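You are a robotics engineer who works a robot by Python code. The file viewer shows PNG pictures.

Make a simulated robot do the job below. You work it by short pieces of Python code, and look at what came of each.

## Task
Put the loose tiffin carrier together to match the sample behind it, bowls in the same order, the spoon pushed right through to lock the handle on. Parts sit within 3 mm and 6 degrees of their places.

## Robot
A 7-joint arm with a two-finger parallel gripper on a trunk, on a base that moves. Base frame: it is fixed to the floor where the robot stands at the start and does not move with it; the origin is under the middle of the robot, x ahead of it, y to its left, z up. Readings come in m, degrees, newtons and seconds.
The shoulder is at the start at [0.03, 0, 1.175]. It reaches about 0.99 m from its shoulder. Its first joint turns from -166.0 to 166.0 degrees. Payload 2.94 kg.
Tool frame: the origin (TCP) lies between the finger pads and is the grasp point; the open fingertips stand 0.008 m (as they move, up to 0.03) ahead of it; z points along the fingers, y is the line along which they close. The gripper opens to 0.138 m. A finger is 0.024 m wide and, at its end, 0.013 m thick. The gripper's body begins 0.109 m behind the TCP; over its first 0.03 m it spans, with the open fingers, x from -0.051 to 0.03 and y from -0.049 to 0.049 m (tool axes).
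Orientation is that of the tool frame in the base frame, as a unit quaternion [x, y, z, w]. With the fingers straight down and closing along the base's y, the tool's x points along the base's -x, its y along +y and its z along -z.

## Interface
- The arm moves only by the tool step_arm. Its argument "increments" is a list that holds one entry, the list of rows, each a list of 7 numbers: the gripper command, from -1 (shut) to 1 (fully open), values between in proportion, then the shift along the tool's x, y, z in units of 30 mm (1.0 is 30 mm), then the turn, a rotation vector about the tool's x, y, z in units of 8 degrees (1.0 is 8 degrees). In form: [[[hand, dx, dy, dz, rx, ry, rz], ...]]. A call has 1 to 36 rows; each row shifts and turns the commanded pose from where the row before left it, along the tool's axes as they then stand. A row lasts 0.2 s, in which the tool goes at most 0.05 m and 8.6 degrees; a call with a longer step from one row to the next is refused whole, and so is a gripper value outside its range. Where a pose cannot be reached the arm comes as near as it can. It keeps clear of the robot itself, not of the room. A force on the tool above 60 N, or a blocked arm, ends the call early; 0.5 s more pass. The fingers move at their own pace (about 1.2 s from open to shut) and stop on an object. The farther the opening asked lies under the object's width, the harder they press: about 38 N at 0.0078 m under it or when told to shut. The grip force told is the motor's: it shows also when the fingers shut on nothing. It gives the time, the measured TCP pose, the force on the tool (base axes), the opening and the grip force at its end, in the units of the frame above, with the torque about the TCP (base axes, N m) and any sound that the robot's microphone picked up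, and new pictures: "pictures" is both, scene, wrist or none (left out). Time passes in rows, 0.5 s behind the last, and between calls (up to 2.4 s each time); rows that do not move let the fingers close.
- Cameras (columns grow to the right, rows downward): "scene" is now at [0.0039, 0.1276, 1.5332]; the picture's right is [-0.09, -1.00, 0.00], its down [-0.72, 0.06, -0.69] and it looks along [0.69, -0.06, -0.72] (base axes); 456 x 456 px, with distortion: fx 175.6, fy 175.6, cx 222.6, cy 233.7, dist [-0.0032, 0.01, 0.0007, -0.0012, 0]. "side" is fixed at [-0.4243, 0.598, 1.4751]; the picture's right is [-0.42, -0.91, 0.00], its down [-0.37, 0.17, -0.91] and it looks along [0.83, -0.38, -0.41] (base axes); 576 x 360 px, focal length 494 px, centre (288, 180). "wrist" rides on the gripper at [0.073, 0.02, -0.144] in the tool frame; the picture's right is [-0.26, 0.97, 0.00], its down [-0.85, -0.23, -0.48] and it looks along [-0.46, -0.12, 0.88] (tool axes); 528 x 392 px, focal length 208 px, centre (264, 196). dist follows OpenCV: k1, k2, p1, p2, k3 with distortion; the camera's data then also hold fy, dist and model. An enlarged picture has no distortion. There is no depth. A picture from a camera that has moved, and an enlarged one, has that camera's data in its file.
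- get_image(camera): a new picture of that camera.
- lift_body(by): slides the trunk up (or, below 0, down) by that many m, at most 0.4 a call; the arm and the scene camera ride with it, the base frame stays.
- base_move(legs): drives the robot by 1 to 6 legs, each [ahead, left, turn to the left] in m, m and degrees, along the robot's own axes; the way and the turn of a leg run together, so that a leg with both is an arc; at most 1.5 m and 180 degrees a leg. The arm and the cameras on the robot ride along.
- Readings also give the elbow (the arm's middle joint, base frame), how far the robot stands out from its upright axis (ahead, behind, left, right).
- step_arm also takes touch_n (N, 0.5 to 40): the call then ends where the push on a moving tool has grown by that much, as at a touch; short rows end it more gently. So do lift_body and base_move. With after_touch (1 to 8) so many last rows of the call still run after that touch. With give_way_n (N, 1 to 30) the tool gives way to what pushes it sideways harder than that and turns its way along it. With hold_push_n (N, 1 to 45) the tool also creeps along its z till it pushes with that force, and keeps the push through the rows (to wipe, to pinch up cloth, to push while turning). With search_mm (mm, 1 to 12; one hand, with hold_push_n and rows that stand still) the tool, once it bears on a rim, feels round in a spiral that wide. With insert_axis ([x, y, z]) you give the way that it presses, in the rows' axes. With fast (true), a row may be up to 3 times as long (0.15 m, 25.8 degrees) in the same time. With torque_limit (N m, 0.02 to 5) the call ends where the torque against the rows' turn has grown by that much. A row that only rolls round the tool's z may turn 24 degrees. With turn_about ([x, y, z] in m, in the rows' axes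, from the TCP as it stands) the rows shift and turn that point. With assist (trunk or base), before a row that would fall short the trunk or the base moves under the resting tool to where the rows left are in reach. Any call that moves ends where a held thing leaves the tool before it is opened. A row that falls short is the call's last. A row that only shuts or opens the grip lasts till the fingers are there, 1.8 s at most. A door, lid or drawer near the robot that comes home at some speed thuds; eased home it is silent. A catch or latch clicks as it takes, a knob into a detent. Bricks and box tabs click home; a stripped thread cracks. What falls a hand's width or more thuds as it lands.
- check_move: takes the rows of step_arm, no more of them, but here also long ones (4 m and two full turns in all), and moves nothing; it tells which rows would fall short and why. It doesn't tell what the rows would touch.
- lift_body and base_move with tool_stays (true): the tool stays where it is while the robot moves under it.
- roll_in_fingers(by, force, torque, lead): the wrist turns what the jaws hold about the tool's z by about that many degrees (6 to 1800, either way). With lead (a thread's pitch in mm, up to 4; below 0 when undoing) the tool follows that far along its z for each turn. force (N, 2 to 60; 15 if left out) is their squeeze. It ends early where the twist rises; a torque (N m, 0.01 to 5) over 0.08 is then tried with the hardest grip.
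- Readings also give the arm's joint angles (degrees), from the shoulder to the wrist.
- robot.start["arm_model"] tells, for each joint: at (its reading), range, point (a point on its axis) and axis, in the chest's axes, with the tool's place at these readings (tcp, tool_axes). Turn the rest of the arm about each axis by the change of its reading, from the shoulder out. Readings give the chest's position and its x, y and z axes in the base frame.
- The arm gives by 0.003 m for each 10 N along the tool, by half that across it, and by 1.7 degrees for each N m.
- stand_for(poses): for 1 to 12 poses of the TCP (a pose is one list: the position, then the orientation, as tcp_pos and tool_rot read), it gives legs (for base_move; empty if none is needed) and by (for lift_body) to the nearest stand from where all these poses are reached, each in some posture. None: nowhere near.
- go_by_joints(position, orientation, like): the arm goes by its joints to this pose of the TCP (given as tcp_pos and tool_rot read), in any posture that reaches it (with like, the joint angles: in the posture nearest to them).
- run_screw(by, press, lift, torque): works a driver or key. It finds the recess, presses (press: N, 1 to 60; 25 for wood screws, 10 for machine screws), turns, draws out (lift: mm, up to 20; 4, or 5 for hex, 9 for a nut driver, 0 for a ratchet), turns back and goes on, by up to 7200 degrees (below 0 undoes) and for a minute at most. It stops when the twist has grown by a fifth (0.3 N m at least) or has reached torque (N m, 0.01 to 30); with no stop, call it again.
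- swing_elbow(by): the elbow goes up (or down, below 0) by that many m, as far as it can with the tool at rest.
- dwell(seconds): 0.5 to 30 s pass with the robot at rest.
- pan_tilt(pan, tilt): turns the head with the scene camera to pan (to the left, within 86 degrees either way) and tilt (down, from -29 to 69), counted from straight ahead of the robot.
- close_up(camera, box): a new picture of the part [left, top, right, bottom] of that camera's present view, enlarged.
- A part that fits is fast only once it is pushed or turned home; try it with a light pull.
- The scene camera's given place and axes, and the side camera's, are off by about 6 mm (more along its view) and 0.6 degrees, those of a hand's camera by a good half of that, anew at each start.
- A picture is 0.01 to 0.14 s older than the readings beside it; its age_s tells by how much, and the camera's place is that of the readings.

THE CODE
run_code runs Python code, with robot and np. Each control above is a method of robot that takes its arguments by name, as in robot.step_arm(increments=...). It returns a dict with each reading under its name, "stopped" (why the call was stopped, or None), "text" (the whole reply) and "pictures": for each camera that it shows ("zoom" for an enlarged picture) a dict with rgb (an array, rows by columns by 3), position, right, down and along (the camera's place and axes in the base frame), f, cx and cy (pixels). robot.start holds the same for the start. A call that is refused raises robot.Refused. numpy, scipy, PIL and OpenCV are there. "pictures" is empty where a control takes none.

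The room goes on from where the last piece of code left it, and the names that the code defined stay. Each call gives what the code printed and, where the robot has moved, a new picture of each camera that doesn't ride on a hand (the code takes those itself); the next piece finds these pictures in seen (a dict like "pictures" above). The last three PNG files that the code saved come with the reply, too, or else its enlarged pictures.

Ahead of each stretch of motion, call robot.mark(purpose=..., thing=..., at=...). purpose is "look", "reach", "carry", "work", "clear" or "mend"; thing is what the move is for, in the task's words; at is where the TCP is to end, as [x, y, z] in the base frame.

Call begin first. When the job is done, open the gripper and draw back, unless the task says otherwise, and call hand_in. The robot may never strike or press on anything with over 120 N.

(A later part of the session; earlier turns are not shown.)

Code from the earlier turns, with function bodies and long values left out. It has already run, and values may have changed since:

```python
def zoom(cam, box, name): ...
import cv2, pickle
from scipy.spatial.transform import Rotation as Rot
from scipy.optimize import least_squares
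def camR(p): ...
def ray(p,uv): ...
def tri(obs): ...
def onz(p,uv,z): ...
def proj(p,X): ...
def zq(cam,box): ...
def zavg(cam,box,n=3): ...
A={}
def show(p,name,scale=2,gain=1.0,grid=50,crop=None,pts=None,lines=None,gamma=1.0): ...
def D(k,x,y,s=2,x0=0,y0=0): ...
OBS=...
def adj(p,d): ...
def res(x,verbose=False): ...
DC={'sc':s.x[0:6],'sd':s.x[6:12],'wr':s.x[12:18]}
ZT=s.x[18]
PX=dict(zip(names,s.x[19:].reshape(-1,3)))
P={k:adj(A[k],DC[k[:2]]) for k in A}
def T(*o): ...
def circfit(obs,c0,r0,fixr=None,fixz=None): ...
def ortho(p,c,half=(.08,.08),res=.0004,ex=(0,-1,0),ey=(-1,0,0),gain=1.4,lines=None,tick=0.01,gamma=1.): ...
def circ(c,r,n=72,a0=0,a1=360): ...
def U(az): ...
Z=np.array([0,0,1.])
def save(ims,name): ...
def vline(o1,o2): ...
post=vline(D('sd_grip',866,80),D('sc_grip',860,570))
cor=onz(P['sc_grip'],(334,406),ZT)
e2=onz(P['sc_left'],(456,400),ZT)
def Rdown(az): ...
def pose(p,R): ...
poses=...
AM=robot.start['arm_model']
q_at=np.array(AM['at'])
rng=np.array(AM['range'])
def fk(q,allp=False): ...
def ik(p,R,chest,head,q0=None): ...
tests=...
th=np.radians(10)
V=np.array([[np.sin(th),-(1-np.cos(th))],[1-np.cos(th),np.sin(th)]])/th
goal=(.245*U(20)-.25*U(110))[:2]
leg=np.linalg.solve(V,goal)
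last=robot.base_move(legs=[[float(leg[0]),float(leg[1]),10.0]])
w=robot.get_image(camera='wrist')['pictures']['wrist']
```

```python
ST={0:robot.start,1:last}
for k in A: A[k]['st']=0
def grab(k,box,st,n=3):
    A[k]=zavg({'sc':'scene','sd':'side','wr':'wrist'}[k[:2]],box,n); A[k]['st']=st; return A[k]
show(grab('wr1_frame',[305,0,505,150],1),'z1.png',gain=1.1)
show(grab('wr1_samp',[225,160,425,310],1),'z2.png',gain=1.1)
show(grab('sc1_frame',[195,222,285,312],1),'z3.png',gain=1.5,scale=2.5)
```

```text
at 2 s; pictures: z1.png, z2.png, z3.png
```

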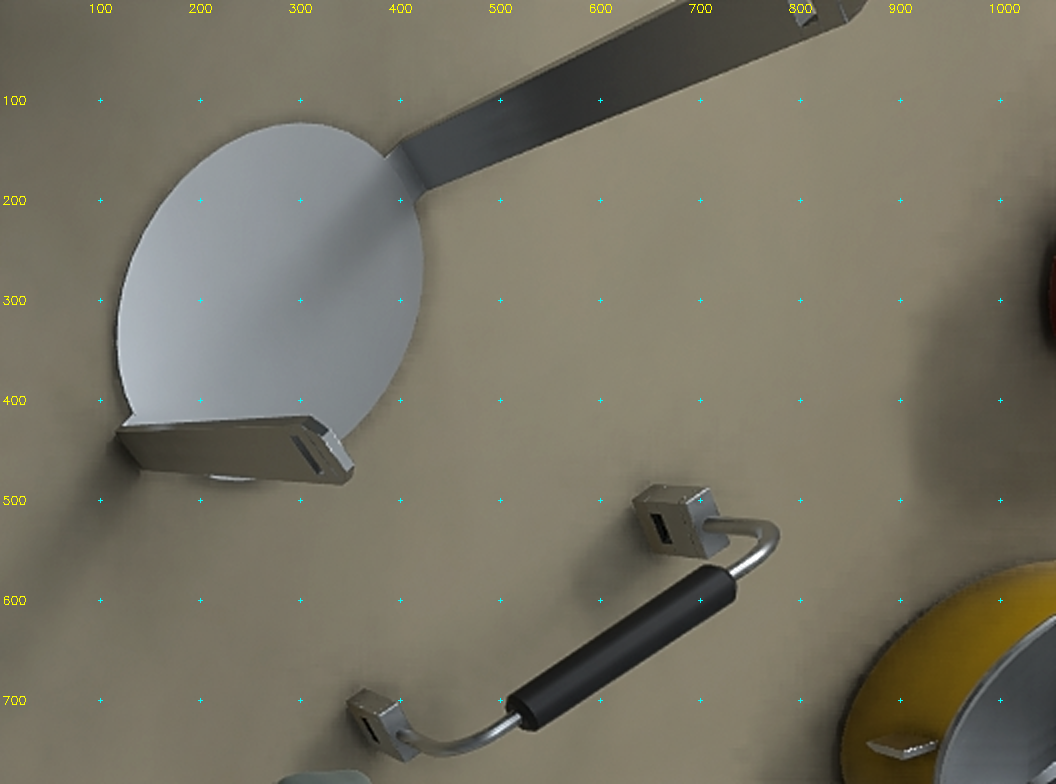

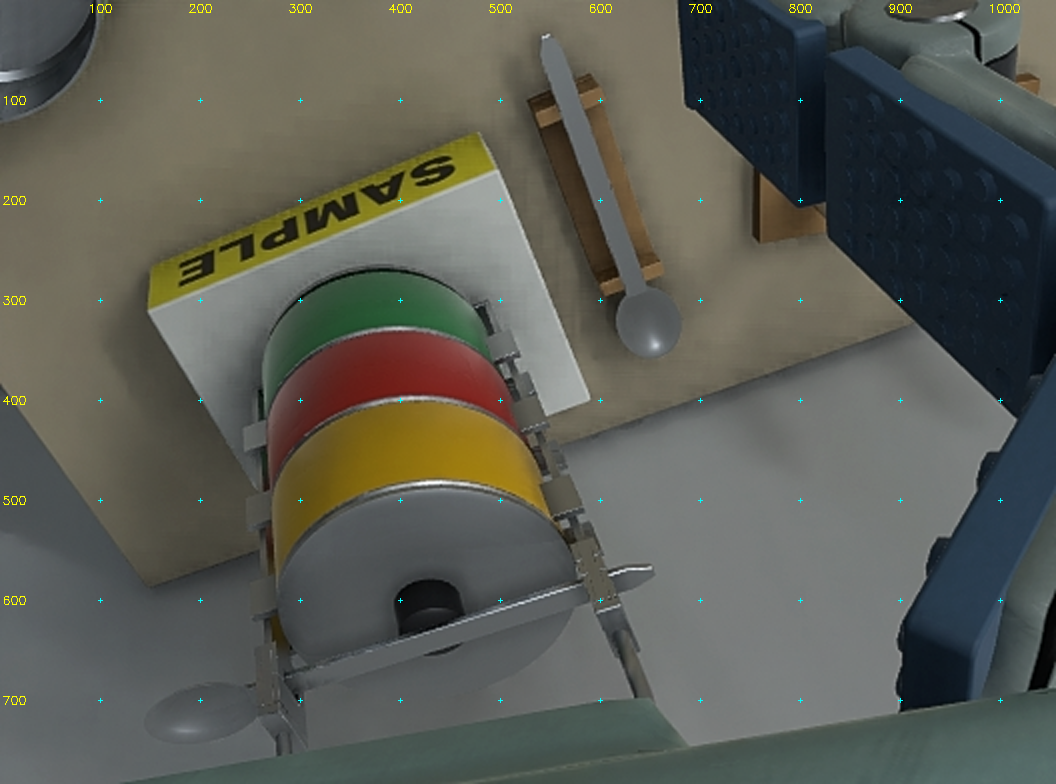

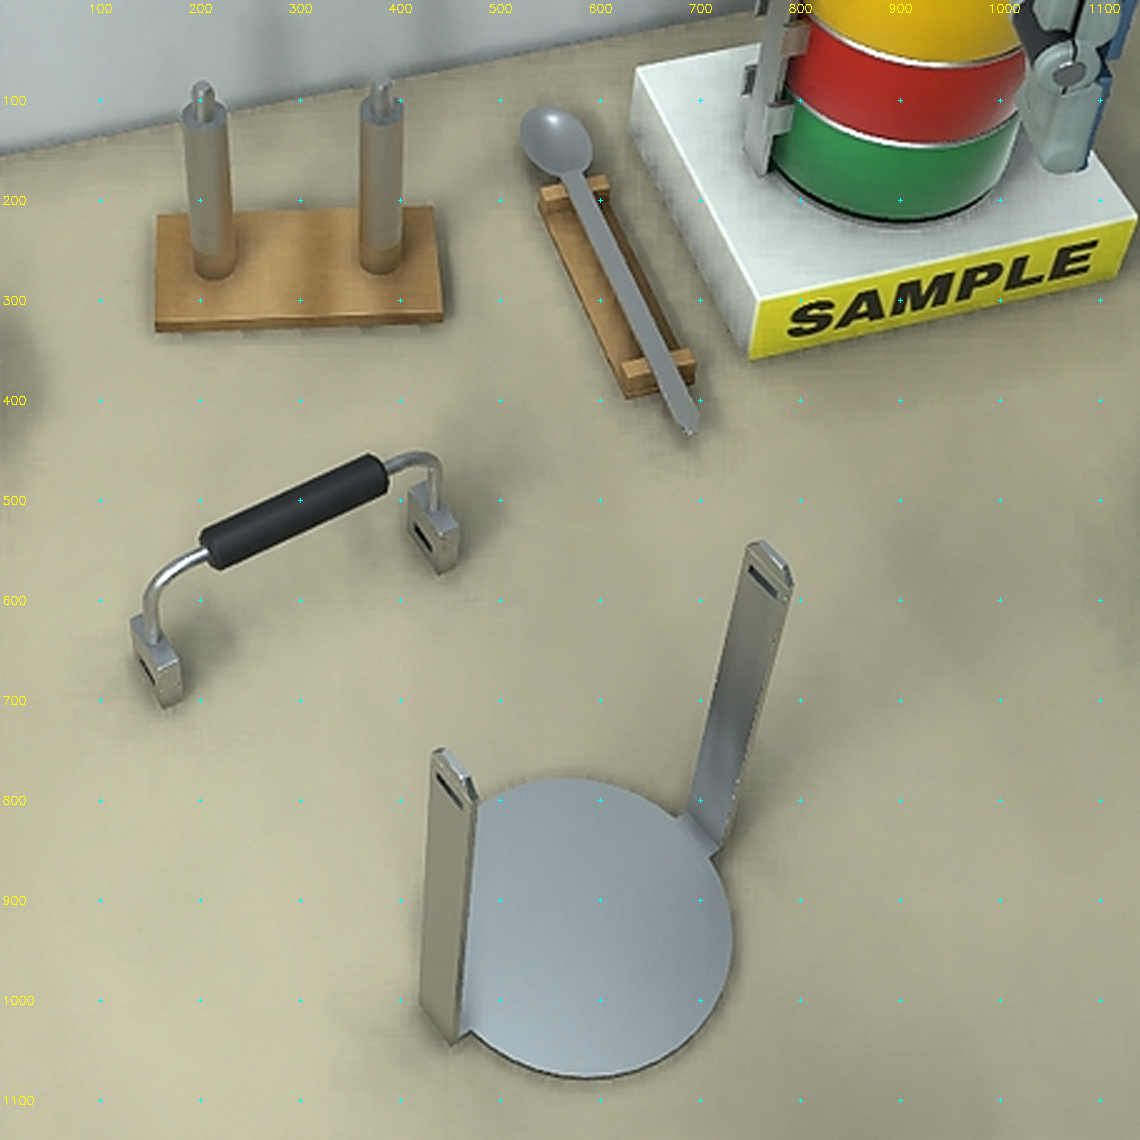

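```python
show(grab('wr1_green',[100,65,276,195],1),'z1.png',gain=1.1)
show(grab('sc1_left',[80,232,200,352],1),'z2.png',gain=1.5,scale=2.5)
show(grab('sd1_grip',[325,30,453,110],1),'z3.png',gain=1.5)
```

```text
at 2 s; pictures: z1.png, z2.png, z3.png
```

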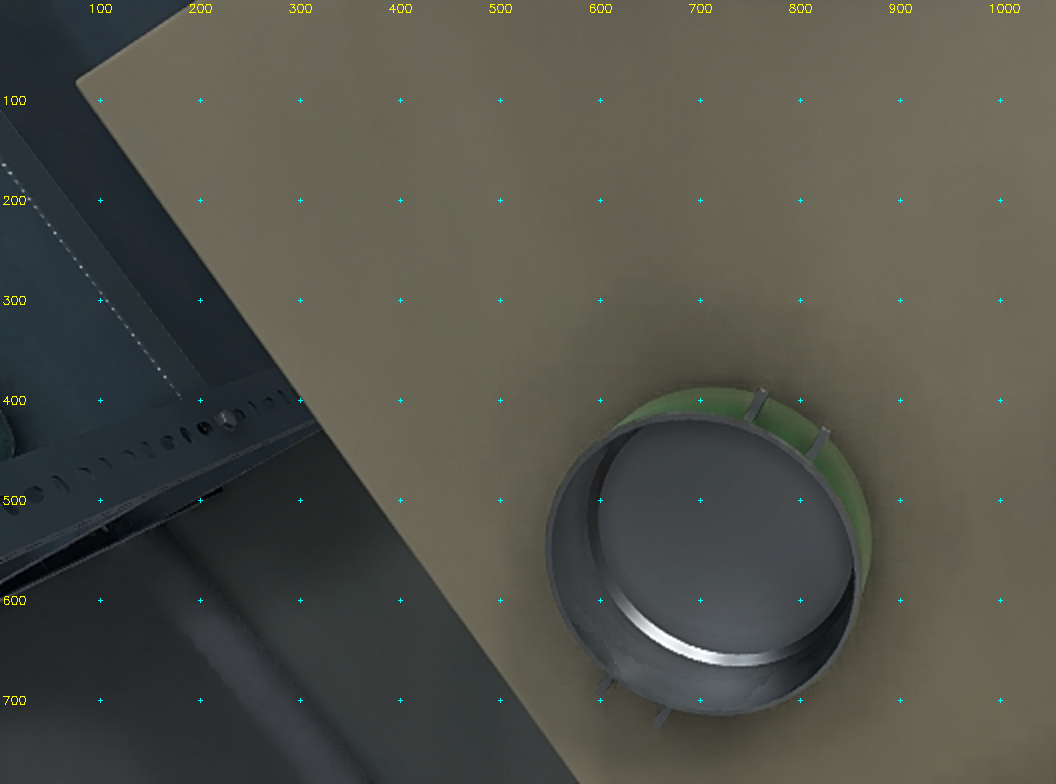

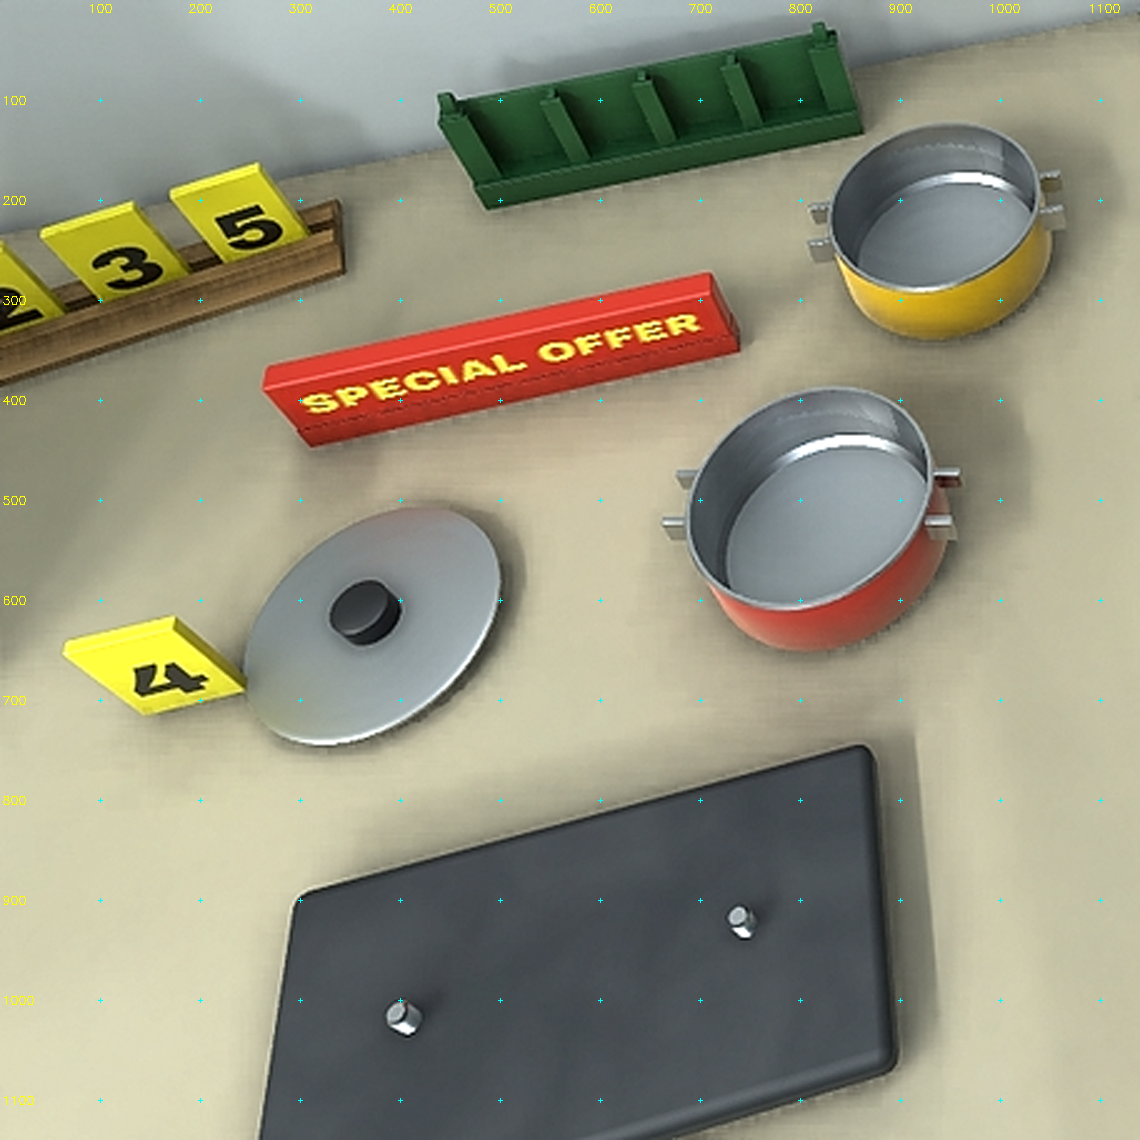

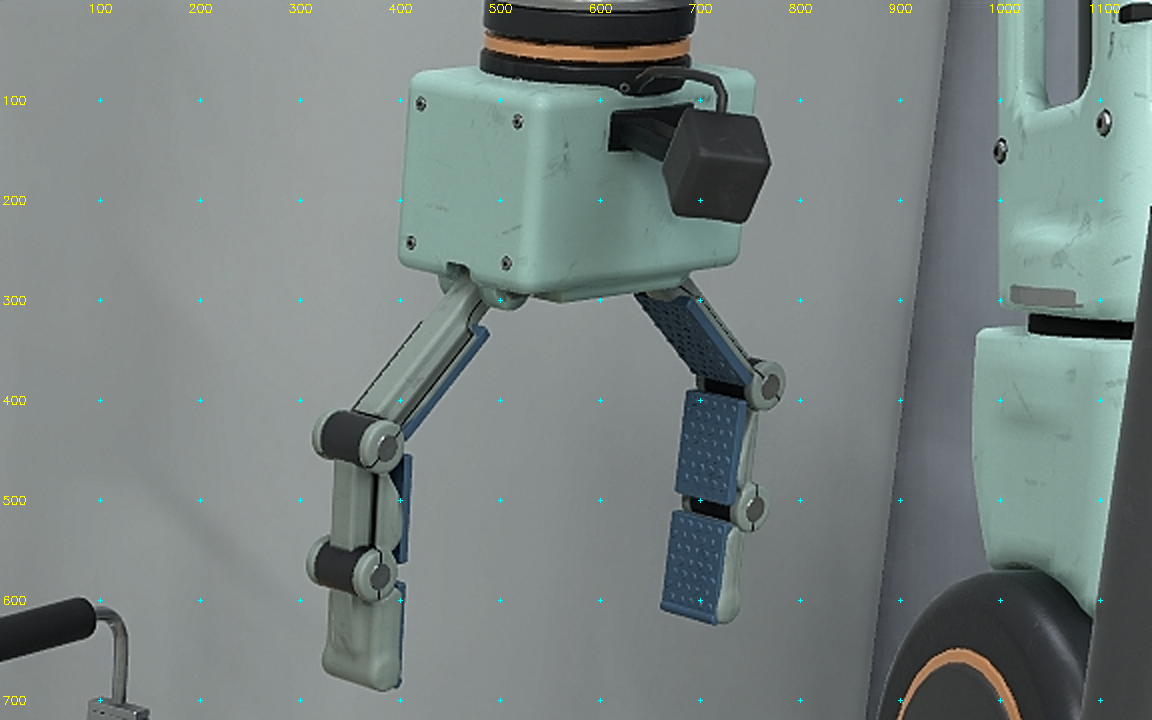

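```python
def add(n,*o): OBS.setdefault(n,[]).extend(o)
add('slotN',D('sc1_frame',449,791,2.5)); add('slotF',D('sc1_frame',763,581,2.5))
add('slotFo',D('wr1_frame',307,454))
add('plB',D('sc1_frame',749,360,2.5),D('wr1_samp',479,132)); add('plT',D('sc1_frame',757,298,2.5),D('wr1_samp',497,170))
add('plB2',D('sc1_frame',1116,277,2.5),D('wr1_samp',151,267)); add('plT3',D('sc1_frame',637,69,2.5),D('wr1_samp',590,399))
add('plT2',D('sc1_frame',1136,215,2.5),D('wr1_samp',148,312),D('sc_samp',889,797,2.5))
add('woodB',D('sc1_frame',442,322,2.5)); add('woodB2',D('sc1_frame',156,332,2.5))
add('tip',D('sc1_frame',692,433,2.5),D('wr1_samp',546,36))
add('upB',D('sc1_frame',451,1047,2.5))
add('peg1',D('sc1_left',739,916,2.5)); add('peg2',D('sc1_left',398,1013,2.5)); add('knob',D('sc1_left',360,607,2.5))
add('sgB',D('sc1_left',740,350,2.5)); add('sgB2',D('sc1_left',311,447,2.5)); add('grB',D('sc1_left',487,210,2.5)); add('grB2',D('sc1_left',864,131,2.5))
add('corner',D('sc_grip',668,812),D('wr1_green',76,82))
add('tabN',D('sc1_frame',471,1029,2.5),D('wr1_frame',385,157),D('wr_frame',511,107),D('sc_frame',339,821))
add('tabF',D('sc1_frame',709,857,2.5),D('wr1_frame',134,414),D('wr_frame',315,308),D('sc_frame',557,639))
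add('glA',D('wr1_green',763,392),D('wr_green',399,286),D('sd_frame',1051,268)); add('glB',D('wr1_green',826,431),D('wr_green',462,305),D('sd_frame',986,262))
add('glC',D('wr1_green',599,690),D('wr_green',280,511)); add('glD',D('wr1_green',657,727),D('wr_green',339,527))
for n,xy in dict(s1=(421,104),s2=(518,121),s3=(411,243),s4=(506,263),cLU=(386,447),cLL=(380,577),cRU=(771,385),cRL=(755,509),tipR1=(660,608),tipR2=(716,624)).items(): add(n,D('sd1_grip',*xy))
TOOLPTS={'s1','s2','s3','s4','cLU','cLL','cRU','cRL','tipR1','tipR2'}
def tp(r): return np.array(r['tcp_pos']),Rot.from_quat(r['tool_rot'])
for st,k in ((0,'wr_frame'),(1,'wr1_frame')):
    p,R=tp(ST[st]); print(R.inv().apply(A[k]['position']-p), R.inv().apply(camR(A[k])).ravel())
def adjc(p,d):
    C=camR(p); return adj(p,np.r_[C.T@d[:3],C.T@d[3:]])
def adjs(p,d,pivot):
    q=adj(p,d); q['position']=pivot+d[:3]+Rot.from_rotvec(d[3:]).apply(np.array(p['position'])-pivot); return q
TABLE=['plB','plB2','woodB','woodB2','upB','sgB','sgB2','grB','grB2','corner']
SAMEZ=[('slotN','slotF'),('slotF','slotFo'),('plT','plT3'),('plT','plT2'),('peg1','peg2'),('s1','s2'),('s3','s4'),('cLU','cRU'),('cLL','cRL'),('tabN','tabF'),('glA','glB'),('glA','glC'),('glA','glD')]
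def bundle():
    global DC,DS,DSC,ZT,PX,P
    names=list(OBS); sts=sorted({A[k]['st'] for n in names for k,_ in OBS[n]}); ns=len(sts)
    def init(n):
        if n in TOOLPTS:
            o=[(k,uv) for k,uv in OBS[n] if A[k]['st']==A[OBS[n][0][0]]['st']]; p,R=tp(ST[A[o[0][0]]['st']])
            return R.inv().apply(tri([(A[k],uv) for k,uv in o])[0]-p)
        if len(OBS[n])==1: return onz(A[OBS[n][0][0]],OBS[n][0][1],.96)
        return tri([(A[k],uv) for k,uv in OBS[n]])[0]
    def unpack(x):
        dc={'sc':x[0:6],'sd':x[6:12],'wr':x[12:18]}
        ds=dict(zip(sts,x[19:19+6*ns].reshape(-1,6))); dsc=dict(zip(sts,x[19+6*ns:19+12*ns].reshape(-1,6)))
        X=dict(zip(names,x[19+12*ns:].reshape(-1,3))); P={}
        for k in A:
            q=adjc(A[k],dc[k[:2]]); st=A[k]['st']
            if st in ds:
                if k[:2]=='wr': q=adjs(q,ds[st],np.array(ST[st]['tcp_pos']))
                if k[:2]=='sc': q=adj(q,dsc[st])
            P[k]=q
        return dc,ds,dsc,x[18],X,P
    def res(x,verbose=False):
        dc,ds,dsc,zt,X,P=unpack(x); r=[]
        TT={st:(np.array(ST[st]['tcp_pos'])+ds[st][:3],(Rot.from_rotvec(ds[st][3:])*Rot.from_quat(ST[st]['tool_rot'])).as_matrix()) for st in sts}
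        for n in names:
            for k,uv in OBS[n]:
                Y=X[n]
                if n in TOOLPTS: p,R=TT[A[k]['st']]; Y=p+R@Y
                e=(proj(P[k],Y)[0]-uv)/(0.6 if not(n in TOOLPTS and k[:2]=='wr') else 2); r+=list(e)
                if verbose and np.abs(e).max()>2: print(n,k,e)
        for c,s in (('sc',1),('sd',1),('wr',.55)):
            r+=list(dc[c][:3]/(np.array([.004,.004,.008])*s))+list(dc[c][3:]/(np.radians(.45)*s))
        for st in sts: r+=list(ds[st][:3]/.0004)+list(ds[st][3:]/np.radians(.08))+list(dsc[st][:3]/.001)+list(dsc[st][3:]/np.radians(.08))
        for n in TABLE: r.append((X[n][2]-zt)/0.0005)
        for a,b in SAMEZ: r.append((X[a][2]-X[b][2])/0.0003)
        for a,b in (('cLU','cRU'),('cLL','cRL')): r+=[(X[a][0]-X[b][0])/0.0003,(X[a][1]+X[b][1])/2/0.0003]
        for a,b in (('s1','s2'),('s3','s4'),('tipR1','tipR2')): r.append((X[a][0]+X[b][0])/2/0.0004)
        r+=list((X['plB']-X['plT'])[:2]/0.0003)
        return np.array(r)
    x0=np.r_[np.zeros(18),0.804,np.zeros(12*ns),np.array([init(n) for n in names]).ravel()]
    s=least_squares(res,x0,x_scale=0.001,max_nfev=8)
    s=least_squares(res,s.x,loss='soft_l1',x_scale=0.001,max_nfev=15); res(s.x,True)
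    DC,DS,DSC,ZT,PX,P=unpack(s.x)
    print('cost',s.cost,len(s.fun),'table',ZT)
    for c in DC: print(c,DC[c][:3]*1000,np.degrees(DC[c][3:]))
    for c in DS: print(c,DS[c][:3]*1000,np.degrees(DS[c][3:]),DSC[c][:3]*1000,np.degrees(DSC[c][3:]))
bundle()
for n in ['slotN','slotF','slotFo','tabN','tabF','glA','glB','glC','glD','tip','knob','tipR1','tipR2','cLL','cLU']: print(n,PX[n])
def azi(v): return np.degrees(np.arctan2(v[1],v[0]))
FA=azi(PX['slotN']-PX['slotFo']); FC=(PX['slotN']+PX['slotFo'])/2; print(FA,FC,np.linalg.norm(PX['slotN']-PX['slotFo']),azi(PX['tabN']-PX['tabF']))
GC=(PX['glA']+PX['glB']+PX['glC']+PX['glD'])/4; GA=azi(PX['glA']+PX['glB']-PX['glC']-PX['glD']); print(GC,GA)
save([[ortho(P[k],[*FC[:2],z],half=(.07,.06),res=.00025,ex=U(FA+180),ey=U(FA+90)) for k in('wr1_frame','sc1_frame')] for z in (PX['tabN'][2],FC[2]+.014)],'z1.png')
save([ortho(P['wr1_green'],[*GC[:2],z],half=(.07,.06),res=.00025,ex=U(GA+180),ey=U(GA+90)) for z in (GC[2],GC[2]+.005)],'z2.png')
```

```text
[ 0.0733  0.0192 -0.1442] [-0.2634  0.9647  0.0012 -0.8483 -0.2311 -0.4764 -0.4592 -0.1264  0.8793]
[ 0.0713  0.0176 -0.1424] [-0.2617  0.9651  0.     -0.8494 -0.2303 -0.4748 -0.4583 -0.1243  0.88  ]
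sgT sc_left [-0.0619  3.3024]
cLU sd_grip [ 2.6896 -0.047 ]
glC wr_green [ 0.4531 -2.5561]
cost 47.98513947798875 362 table 0.799283323929777
sc [-1.0372  1.2432 15.3977] [ 0.0697 -0.0394 -0.0134]
sd [-1.777  -2.0528 -3.4728] [ 0.2092  0.0847 -0.3556]
wr [0.0656 1.6875 3.5471] [ 0.3376 -0.1701  0.1529]
0 [-0.0129 -0.2121 -0.0958] [ 0.0102  0.0637 -0.0427] [-0.1163  0.3332 -0.3886] [-0.0122 -0.0184  0.0158]
1 [-0.0052  0.1726  0.097 ] [-0.0108 -0.0236  0.0213] [ 0.1885 -0.2337  0.237 ] [ 0.0097  0.018  -0.0146]
slotN [ 0.6085 -0.0249  0.9573]
slotF [ 0.6836 -0.114   0.9573]
slotFo [ 0.6852 -0.1168  0.9573]
tabN [ 0.607  -0.0368  0.8012]
tabF [ 0.6732 -0.1158  0.8012]
glA [ 0.7395 -0.317   0.8418]
glB [ 0.7535 -0.2991  0.8417]
glC [ 0.8359 -0.3944  0.8419]
glD [ 0.8519 -0.3769  0.8418]
tip [ 0.8438 -0.1133  0.8146]
knob [0.5923 0.4339 0.8201]
tipR1 [-0.0121 -0.0704  0.008 ]
tipR2 [ 0.0121 -0.071   0.0082]
cLL [ 0.0132  0.083  -0.029 ]
cLU [ 0.0131  0.0842 -0.0693]
129.8500852991592 [ 0.6468 -0.0708  0.9573] 0.11972052396445196 129.95888116628944
[ 0.7952 -0.3469  0.8418] 141.45533294890686
at 2 s; pictures: z1.png, z2.png
```

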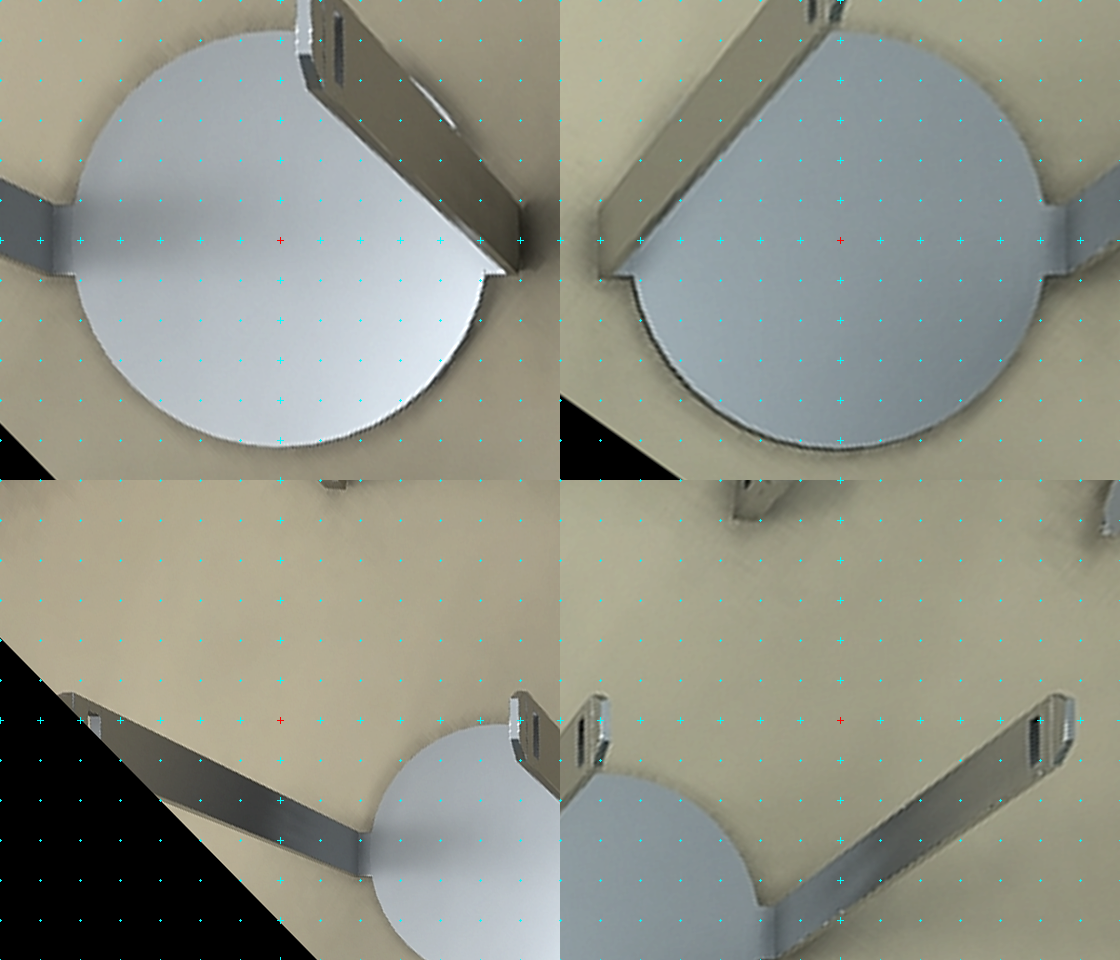

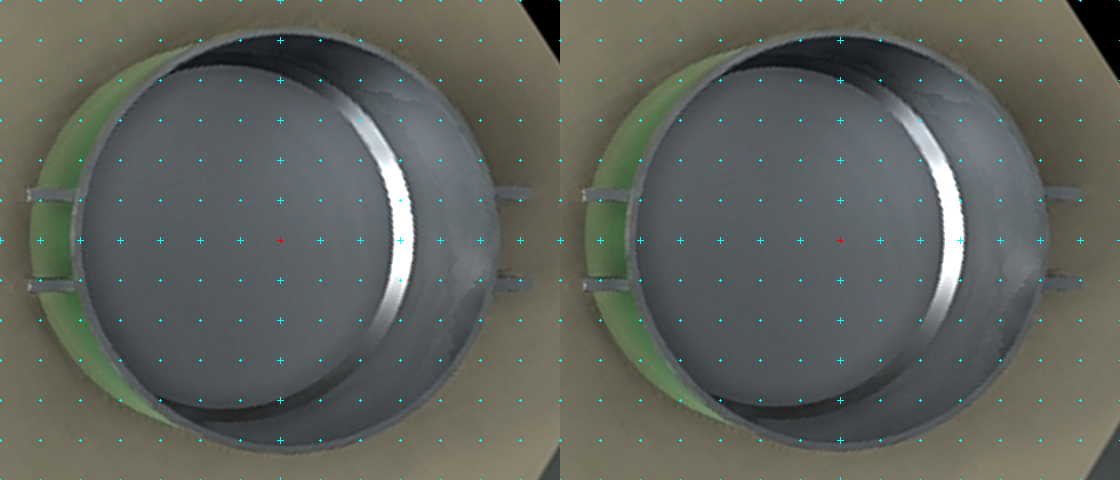

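```python
MP=np.array([.073,.02,-.144]); MR=Rot.from_matrix(np.array([[-0.2625,0.9649,0.0003],[-0.8488,-0.2307,-0.4756],[-0.4588,-0.1253,0.8797]]).T)
def tie(p,r):
    if 'raw' not in p: p['raw']={k:np.array(p[k]) for k in('position','right','down','along')}
    t,R=tp(r); R2=Rot.from_matrix(camR(p['raw']).T)*MR.inv()
    R=Rot.concatenate([R,R2]).mean(); C=(R*MR).as_matrix().T
    p['position']=t+R.apply(MP); p['right'],p['down'],p['along']=C; p['tool']=(t,R); return p
for k in A:
    if k[:2]=='wr': tie(A[k],ST[A[k]['st']])
def grab(k,box,st,n=3):
    A[k]=zavg({'sc':'scene','sd':'side','wr':'wrist'}[k[:2]],box,n); A[k]['st']=st
    if k[:2]=='wr': tie(A[k],ST[st]); P[k]=adjc(A[k],DC['wr'])
    else:
        ref=P['sc1_frame'] if k[:2]=='sc' else P['sd_frame']
        P[k]=dict(A[k]); P[k].update({j:ref[j] for j in('position','right','down','along')})
    return P[k]
bundle()
FA=azi(PX['slotN']-PX['slotFo']); FC=(PX['slotN']+PX['slotFo'])/2
GC=(PX['glA']+PX['glB']+PX['glC']+PX['glD'])/4; GA=azi(PX['glA']+PX['glB']-PX['glC']-PX['glD']); print(FC,FA,GC,GA,PX['tipR1'])

from scipy.spatial.transform import Slerp
from scipy.ndimage import gaussian_filter1d
CMD={'p':np.array(last['tcp_pos']),'R':Rdown(189.8),'g':1.0}
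def G(w): return float(np.clip(w/0.138*2-1,-1,1))
def plan(wps,vmax=.04,wmax=7.,acc=.014,round_=.025):
    """wps: list of (p,R,g). Rounded corners, eased ends. Returns list of (p,R,g)."""
    W=[(CMD['p'],CMD['R'],CMD['g'])]
    for p,R,g in wps: W.append((np.array(p,float),W[-1][1] if R is None else R,W[-1][2] if g is None else g))
    L=[max(np.linalg.norm(b[0]-a[0]),np.degrees((b[1]*a[1].inv()).magnitude())/wmax*vmax,1e-5) for a,b in zip(W,W[1:])]
    S=np.r_[0,np.cumsum(L)]; N=801; s=np.linspace(0,S[-1],N)
    rv=np.array([(w[1]*W[0][1].inv()).as_rotvec() for w in W])
    Y=np.c_[np.array([w[0] for w in W]),rv,[w[2] for w in W]]
    Y=np.stack([np.interp(s,S,Y[:,i]) for i in range(7)],1)
    if len(W)>2 and round_>0:
        E=np.r_[2*Y[0]-Y[:0:-1],Y,2*Y[-1]-Y[-2::-1]]; Y=gaussian_filter1d(E,min(round_/S[-1]*N,N/5),axis=0,truncate=2.5)[N-1:2*N-1]
    n=1
    while True:
        v=np.minimum(vmax,acc*np.minimum(np.arange(n)+.7,n-np.arange(n)-.3))
        if v.sum()>=S[-1]: break
        n+=1
    ss=np.cumsum(v)/v.sum()*S[-1]
    Q=np.stack([np.interp(ss,s,Y[:,i]) for i in range(7)],1)
    return [(q[:3],Rot.from_rotvec(q[3:6])*W[0][1],float(np.clip(q[6],-1,1))) for q in Q]
def rows_of(path):
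    p,R=CMD['p'],CMD['R']; rows=[]
    for q,Q,g in path:
        rows.append([g]+[float(x) for x in R.inv().apply(q-p)/.03]+[float(x) for x in np.degrees((R.inv()*Q).as_rotvec())/8]); p,R=q,Q
    return rows
LOG=[]
def run(path,hold=0,**kw):
    global last
    path=list(path)+[path[-1]]*hold
    last=robot.step_arm(increments=[rows_of(path)],**kw)
    t,R=tp(last)
    if last['stopped']: CMD.update(p=t,R=path[-1][1],g=path[-1][2]); print('STOPPED',last['stopped'])
    else: CMD.update(p=path[-1][0],R=path[-1][1],g=path[-1][2])
    ST[len(ST)]=last; LOG.append((dict(CMD),last))
    print('st',len(ST)-1,'rows',len(path),'t',last['t'],'tcp',t,'err mm',((t-path[-1][0])*1000).round(1),'deg',np.degrees((R*CMD['R'].inv()).as_rotvec()).round(2),'F',last['contact_force'],'M',last['moment'],'w',last['gripper_width'],last['gripper_force'],'q',last['joint angles'],'trunk',last['trunk travel left (down, up)'])
    for l in last['text'].split('\n'):
        if l.split(':')[0] not in robot.start: print('  >',l)
    return last
def still(g=None,n=1): return [(CMD['p'],CMD['R'],CMD['g'] if g is None else g)]*n
path=plan([([*GC[:2],.97],Rdown(GA),G(.128)),([*GC[:2],.90],None,None)])
print(len(path),robot.check_move(increments=[rows_of(path)])['text'])
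```

```text
sgT sc_left [0.2102 3.1589]
cLU sd_grip [2.8191 0.0725]
glC wr_green [-0.0143 -2.2593]
cost 45.49178440145613 362 table 0.8014872399794541
sc [-0.1948  1.4542 16.3185] [ 0.1241 -0.0896 -0.0179]
sd [ 0.312  -2.6485 -0.4564] [ 0.2404  0.0211 -0.3305]
wr [-0.3679  2.0133  4.0214] [ 0.2738 -0.1706  0.1672]
0 [-0.086  -0.0041 -0.0146] [ 0.009   0.0217 -0.0564] [ 0.2174  0.0615 -0.3978] [-0.0152 -0.0202  0.0171]
1 [0.0749 0.0137 0.0164] [-0.0182 -0.0046  0.0447] [-0.1874 -0.0835  0.2358] [ 0.0135  0.0187 -0.0147]
[ 0.6461 -0.0703  0.9588] 130.00082955127934 [ 0.7942 -0.3455  0.8438] 141.46489561784512 [-0.0121 -0.07    0.0072]
12 every row is in reach
at 2 s; pictures: scene, side
```

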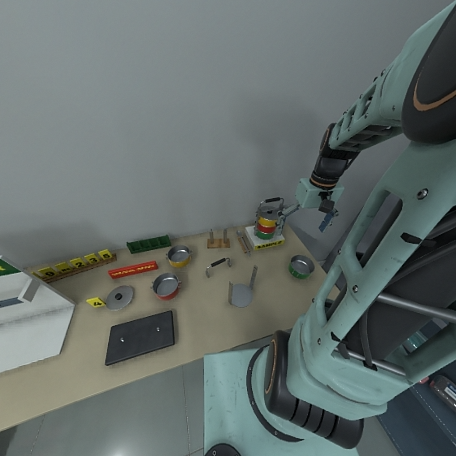

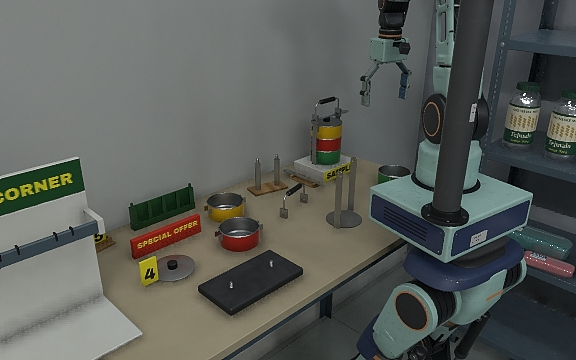

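```python
robot.mark(purpose='reach',thing='green bowl',at=[float(GC[0]),float(GC[1]),0.85])
run(plan([([*GC[:2],.96],Rdown(GA),None),([*GC[:2],.885],None,None)]))
st=len(ST)-1
p=grab('wr2_green',[130,70,400,270],st); show(p,'z1.png',gain=1.2)
save([ortho(p,[*GC[:2],z],half=(.07,.06),res=.00025,ex=U(GA+180),ey=U(GA+90)) for z in (GC[2],GC[2]+.005)],'z2.png')
show(grab('wr2_all',[0,0,528,392],st),'z3.png')
```

```text
st 2 rows 12 t 5.3 tcp [ 0.7943 -0.3461  0.8852] err mm [ 0.1 -0.6  0.2] deg [ 0.04  0.11 -0.11] F [0.5, 0.4, -0.4] M [0.02, 0.03, -0.03] w 0.1379 0.0 q [27.2, 41.1, -9.0, 104.7, 10.3, 35.2, 5.9] trunk [-0.395, 0.058]
  > joints allow a turn about the tool's z of: [210.0, -230.0]
at 5 s; pictures: scene, side, z1.png, z2.png, z3.png
```

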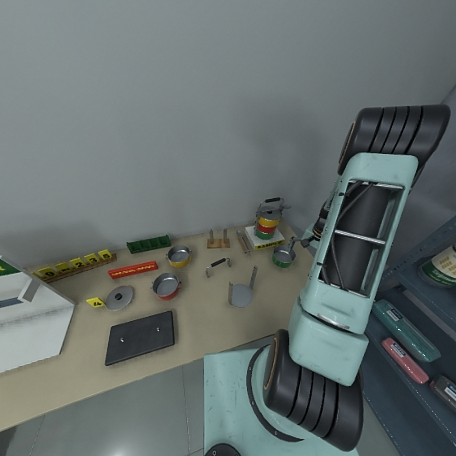

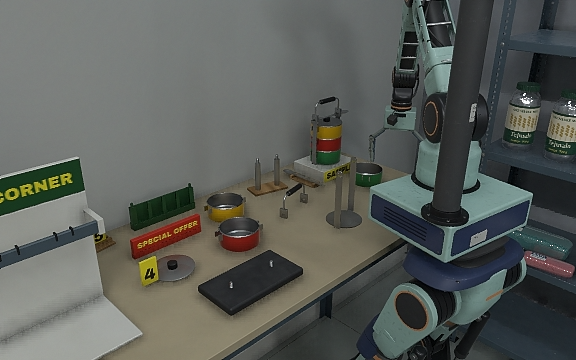

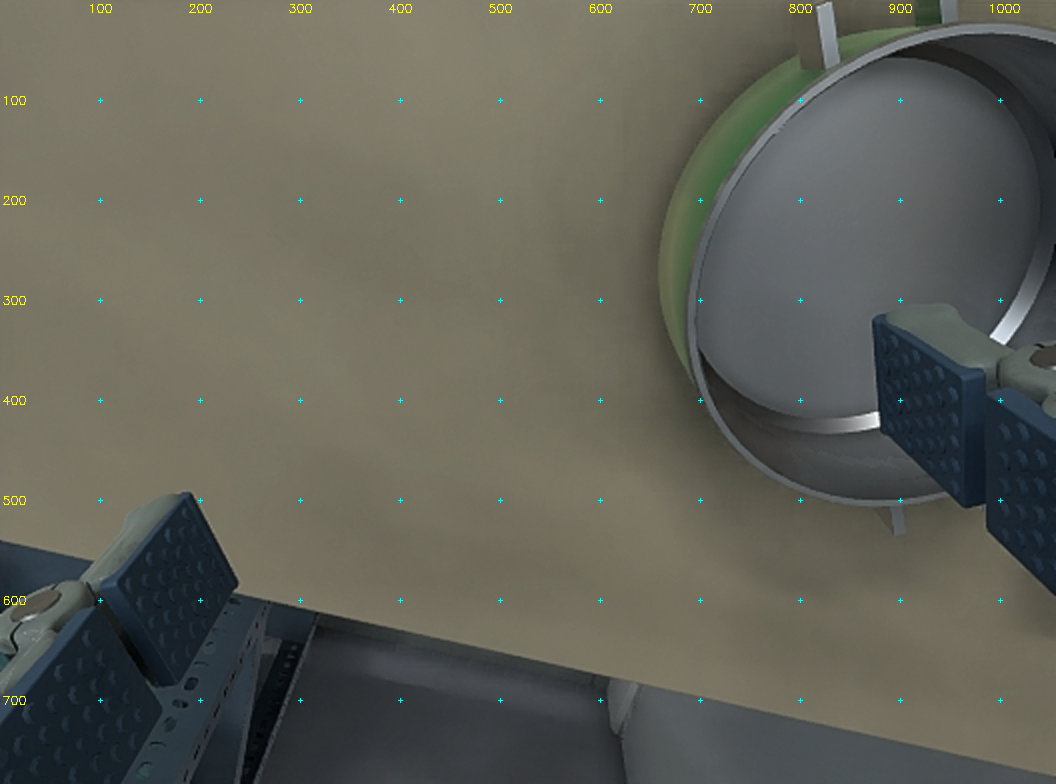

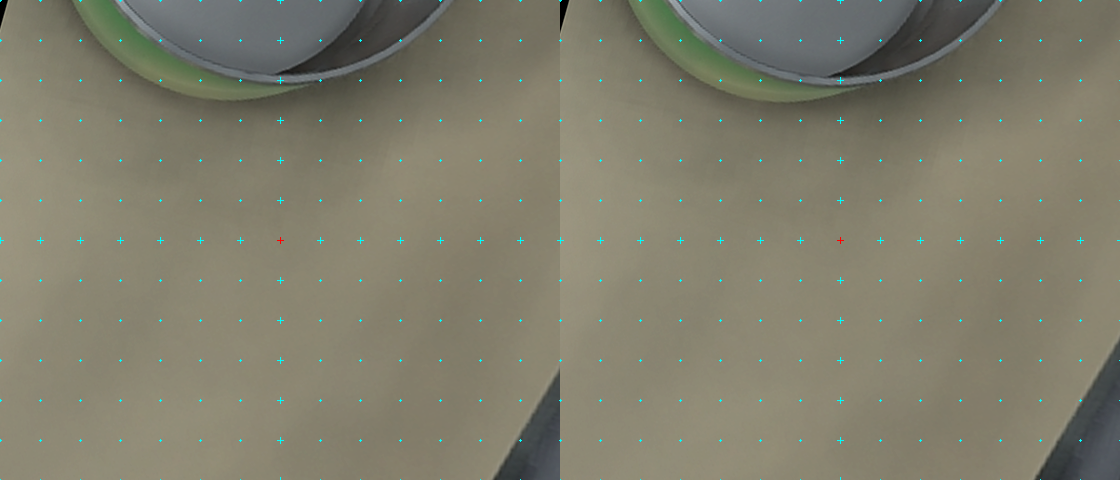

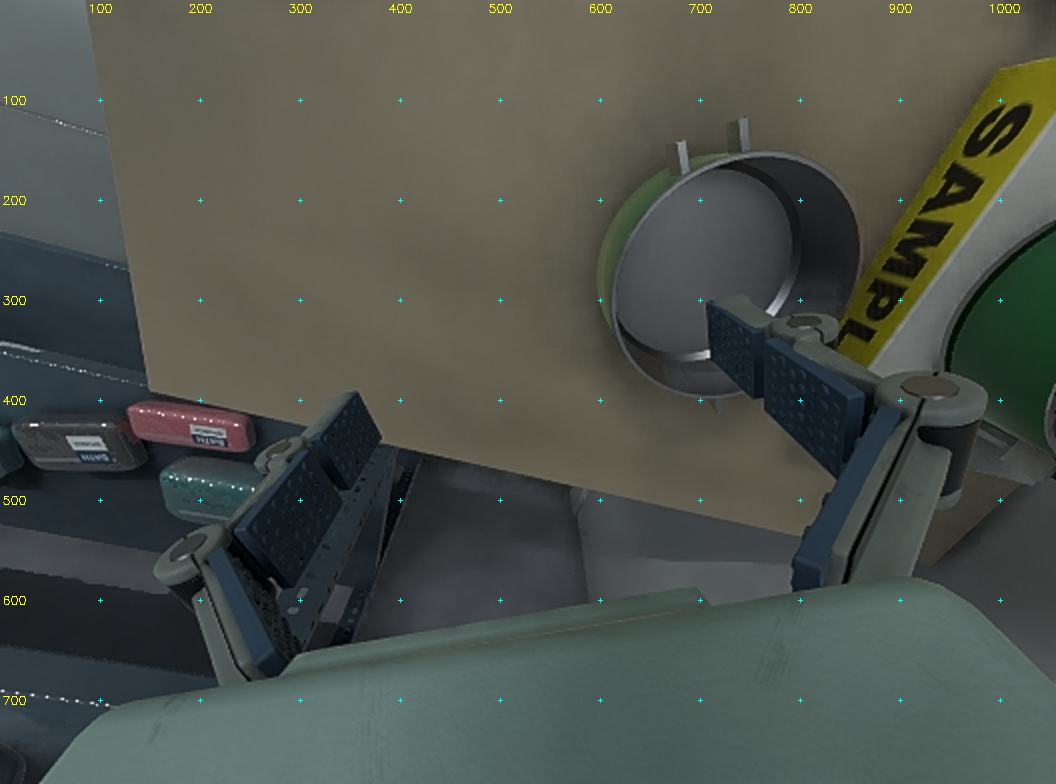

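```python
p=grab('wr2_green',[265,50,475,206],2); show(p,'z1.png',gain=1.2)
c=GC+.091*U(GA-90)
save([ortho(p,[*c[:2],z],half=(.07,.09),res=.00025,ex=U(GA+180),ey=U(GA+90)) for z in (GC[2],GC[2]+.005)],'z2.png')
q=grab('sc2_frame',[195,215,305,325],2)
show(q,'z3.png',gain=1.5,pts=proj(q,np.array([PX[n] for n in ('slotN','slotF','tip','plB','woodB','tabN','tabF')])))
```

```text
at 5 s; pictures: z1.png, z2.png, z3.png
```

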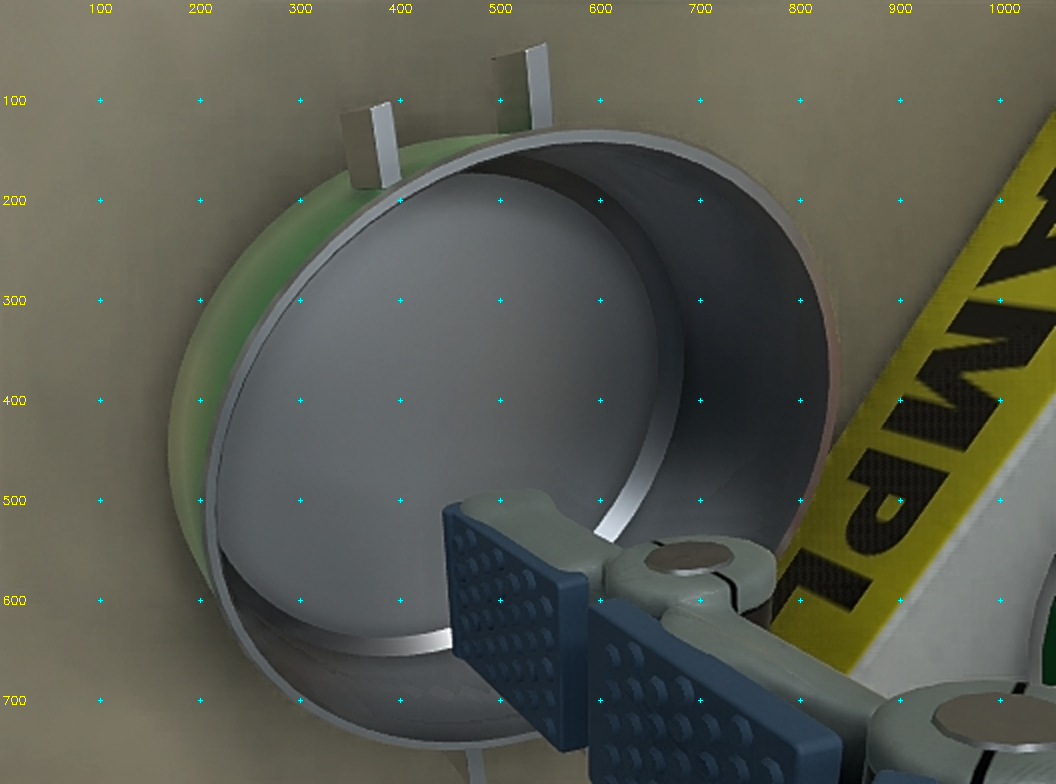

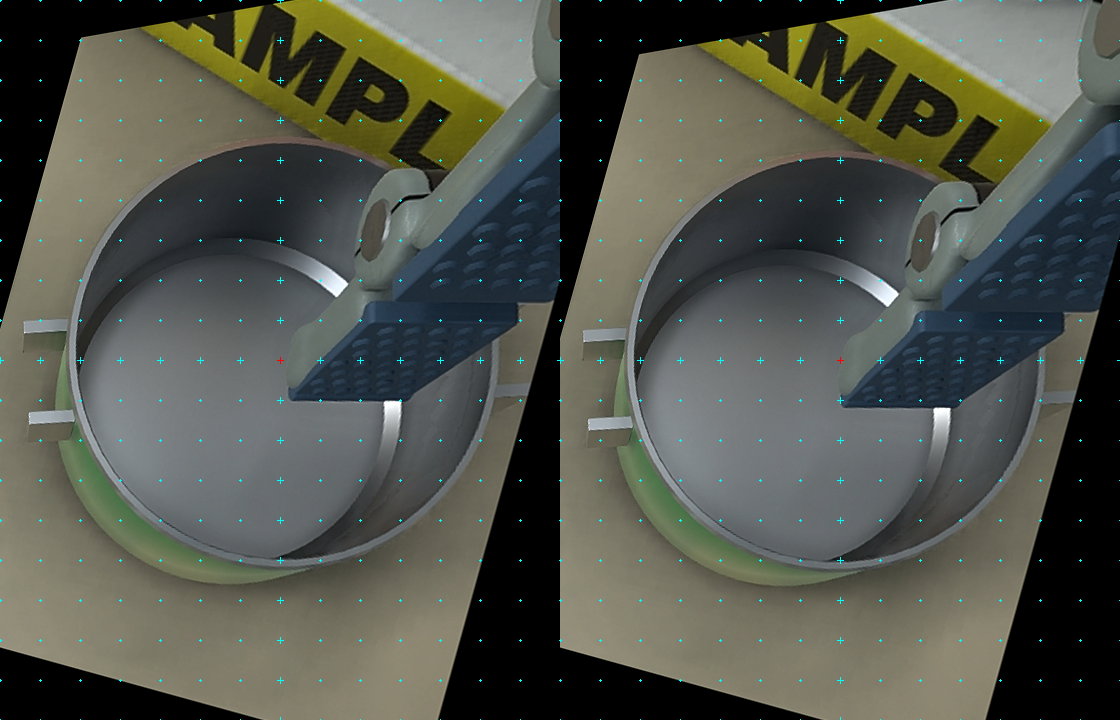

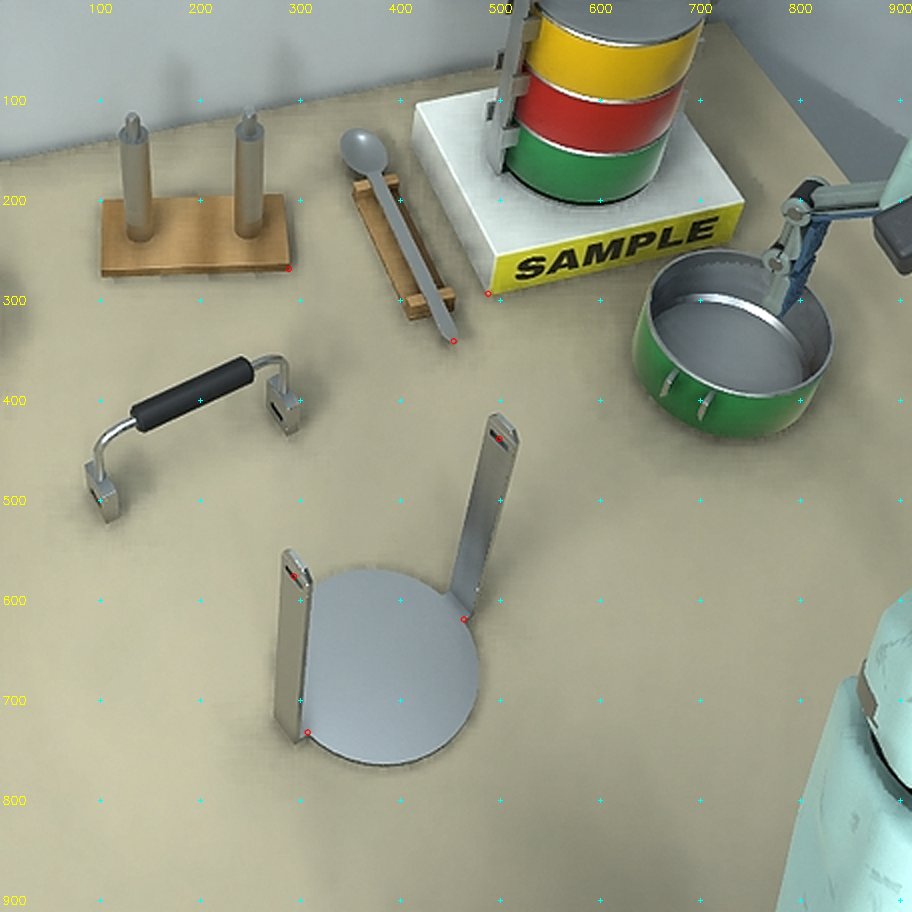

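```python
from scipy.optimize import minimize
from scipy.ndimage import map_coordinates
def seg(a,b,n=12): return np.linspace(np.array(a,float),np.array(b,float),n)
def grads(p,sig):
    key=('g',sig)
    if key not in p:
        im=cv2.GaussianBlur(np.sqrt(p['rgb'].astype(np.float32)+4)*16,(0,0),sig)
        p[key]=(cv2.Sobel(im,cv2.CV_32F,1,0,ksize=3)*sig/8,cv2.Sobel(im,cv2.CV_32F,0,1,ksize=3)*sig/8)
    return p[key]
def escore(p,Ls,sig):
    a=np.vstack([L[:-1] for L in Ls]); b=np.vstack([L[1:] for L in Ls])
    ua,ub=proj(p,a),proj(p,b); m=(ua+ub)/2-.5; t=ub-ua; t/=np.linalg.norm(t,axis=1)[:,None]+1e-9
    gx,gy=grads(p,sig); v=0
    for c in range(3):
        v=v+(map_coordinates(gx[...,c],[m[:,1],m[:,0]],order=1)*t[:,1]-map_coordinates(gy[...,c],[m[:,1],m[:,0]],order=1)*t[:,0])**2
    return np.log1p(np.sqrt(v)/4).mean()
def efit(pics,model,x0,step,sigs=(3,1.5,.8)):
    x=np.array(x0,float); step=np.array(step,float); fr=np.nonzero(step)[0]
    for sig in sigs:
        def f(d):
            y=x.copy(); y[fr]+=d*step[fr]; return -sum(escore(p,model(y,p),sig) for p in pics)
        s=minimize(f,np.zeros(len(fr)),method='Nelder-Mead',options=dict(initial_simplex=np.r_[np.zeros((1,len(fr))),np.eye(len(fr))*sig/2],xatol=.01,fatol=1e-5,maxfev=1500))
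        x[fr]+=s.x*step[fr]
    return x,-s.fun/len(pics)
def place(Ls,x):
    R=Rot.from_euler('z',x[3],degrees=True)*Rot.from_euler('xy',x[4:6],degrees=True); return [R.apply(L)+x[:3] for L in Ls]
def bowl(x,p=None):
    Ro,Ri,dz,yi,yo,xe=x[6:12]
    Ls=[circ([0,0,0],Ro,160),circ([0,0,0],Ri,160)]
    for sx in(1,-1):
        for sy in(1,-1):
            for y in(yi,yo): Ls.append(seg([sx*.054,sy*y,dz],[sx*xe,sy*y,dz],14))
            Ls.append(seg([sx*xe,sy*yi,dz],[sx*xe,sy*yo,dz],5))
    return place(Ls,x)
def over(p,Ls,name,**kw): show(p,name,lines=[proj(p,L) for L in Ls],**kw)
BD=[.0525,.0507,-.004,.0098,.0128,.063]
xg,sc=efit([P['wr2_green']],bowl,[.850,-.2738,.8485,144.8,0,0]+BD,[.001,.001,0,.5,0,0]+[.0003]*6,sigs=(2,1.2,.8)); print(xg,sc)
robot.mark(purpose='reach',thing='green bowl',at=[float(xg[0]),float(xg[1]),0.85])
run(plan([([xg[0],xg[1],.882],Rdown(xg[3]),G(.124))]))
p=grab('wr3_green',[150,90,390,270],3)
xg2,sc=efit([p],bowl,xg,[.001,.001,0,.5,0,0]+[.0003]*6,sigs=(2,1.2,.8)); print(xg2,sc)
over(p,bowl(xg2),'z1.png',gain=1.3); over(P['wr2_green'],bowl(xg),'z2.png',gain=1.3)
```

```text
[  0.8503  -0.2737   0.8485 144.8856   0.       0.       0.0523   0.0508  -0.0035   0.0099   0.0128   0.0628] 1.23675330497119
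st 3 rows 5 t 6.8 tcp [ 0.8521 -0.2727  0.8815] err mm [ 1.8  1.  -0.5] deg [-0.03 -0.11 -0.16] F [0.5, 0.0, -0.2] M [-0.01, -0.03, 0.02] w 0.1254 0.0 q [17.8, 44.6, -8.7, 97.9, 9.8, 38.2, 13.4] trunk [-0.395, 0.058]
  > joints allow a turn about the tool's z of: [190.0, -240.0]
[  0.8508  -0.2727   0.8485 144.7038   0.       0.       0.0514   0.0514  -0.0074   0.0101   0.0131   0.0637] 1.269905571511517
at 7 s; pictures: scene, side, z1.png, z2.png
```

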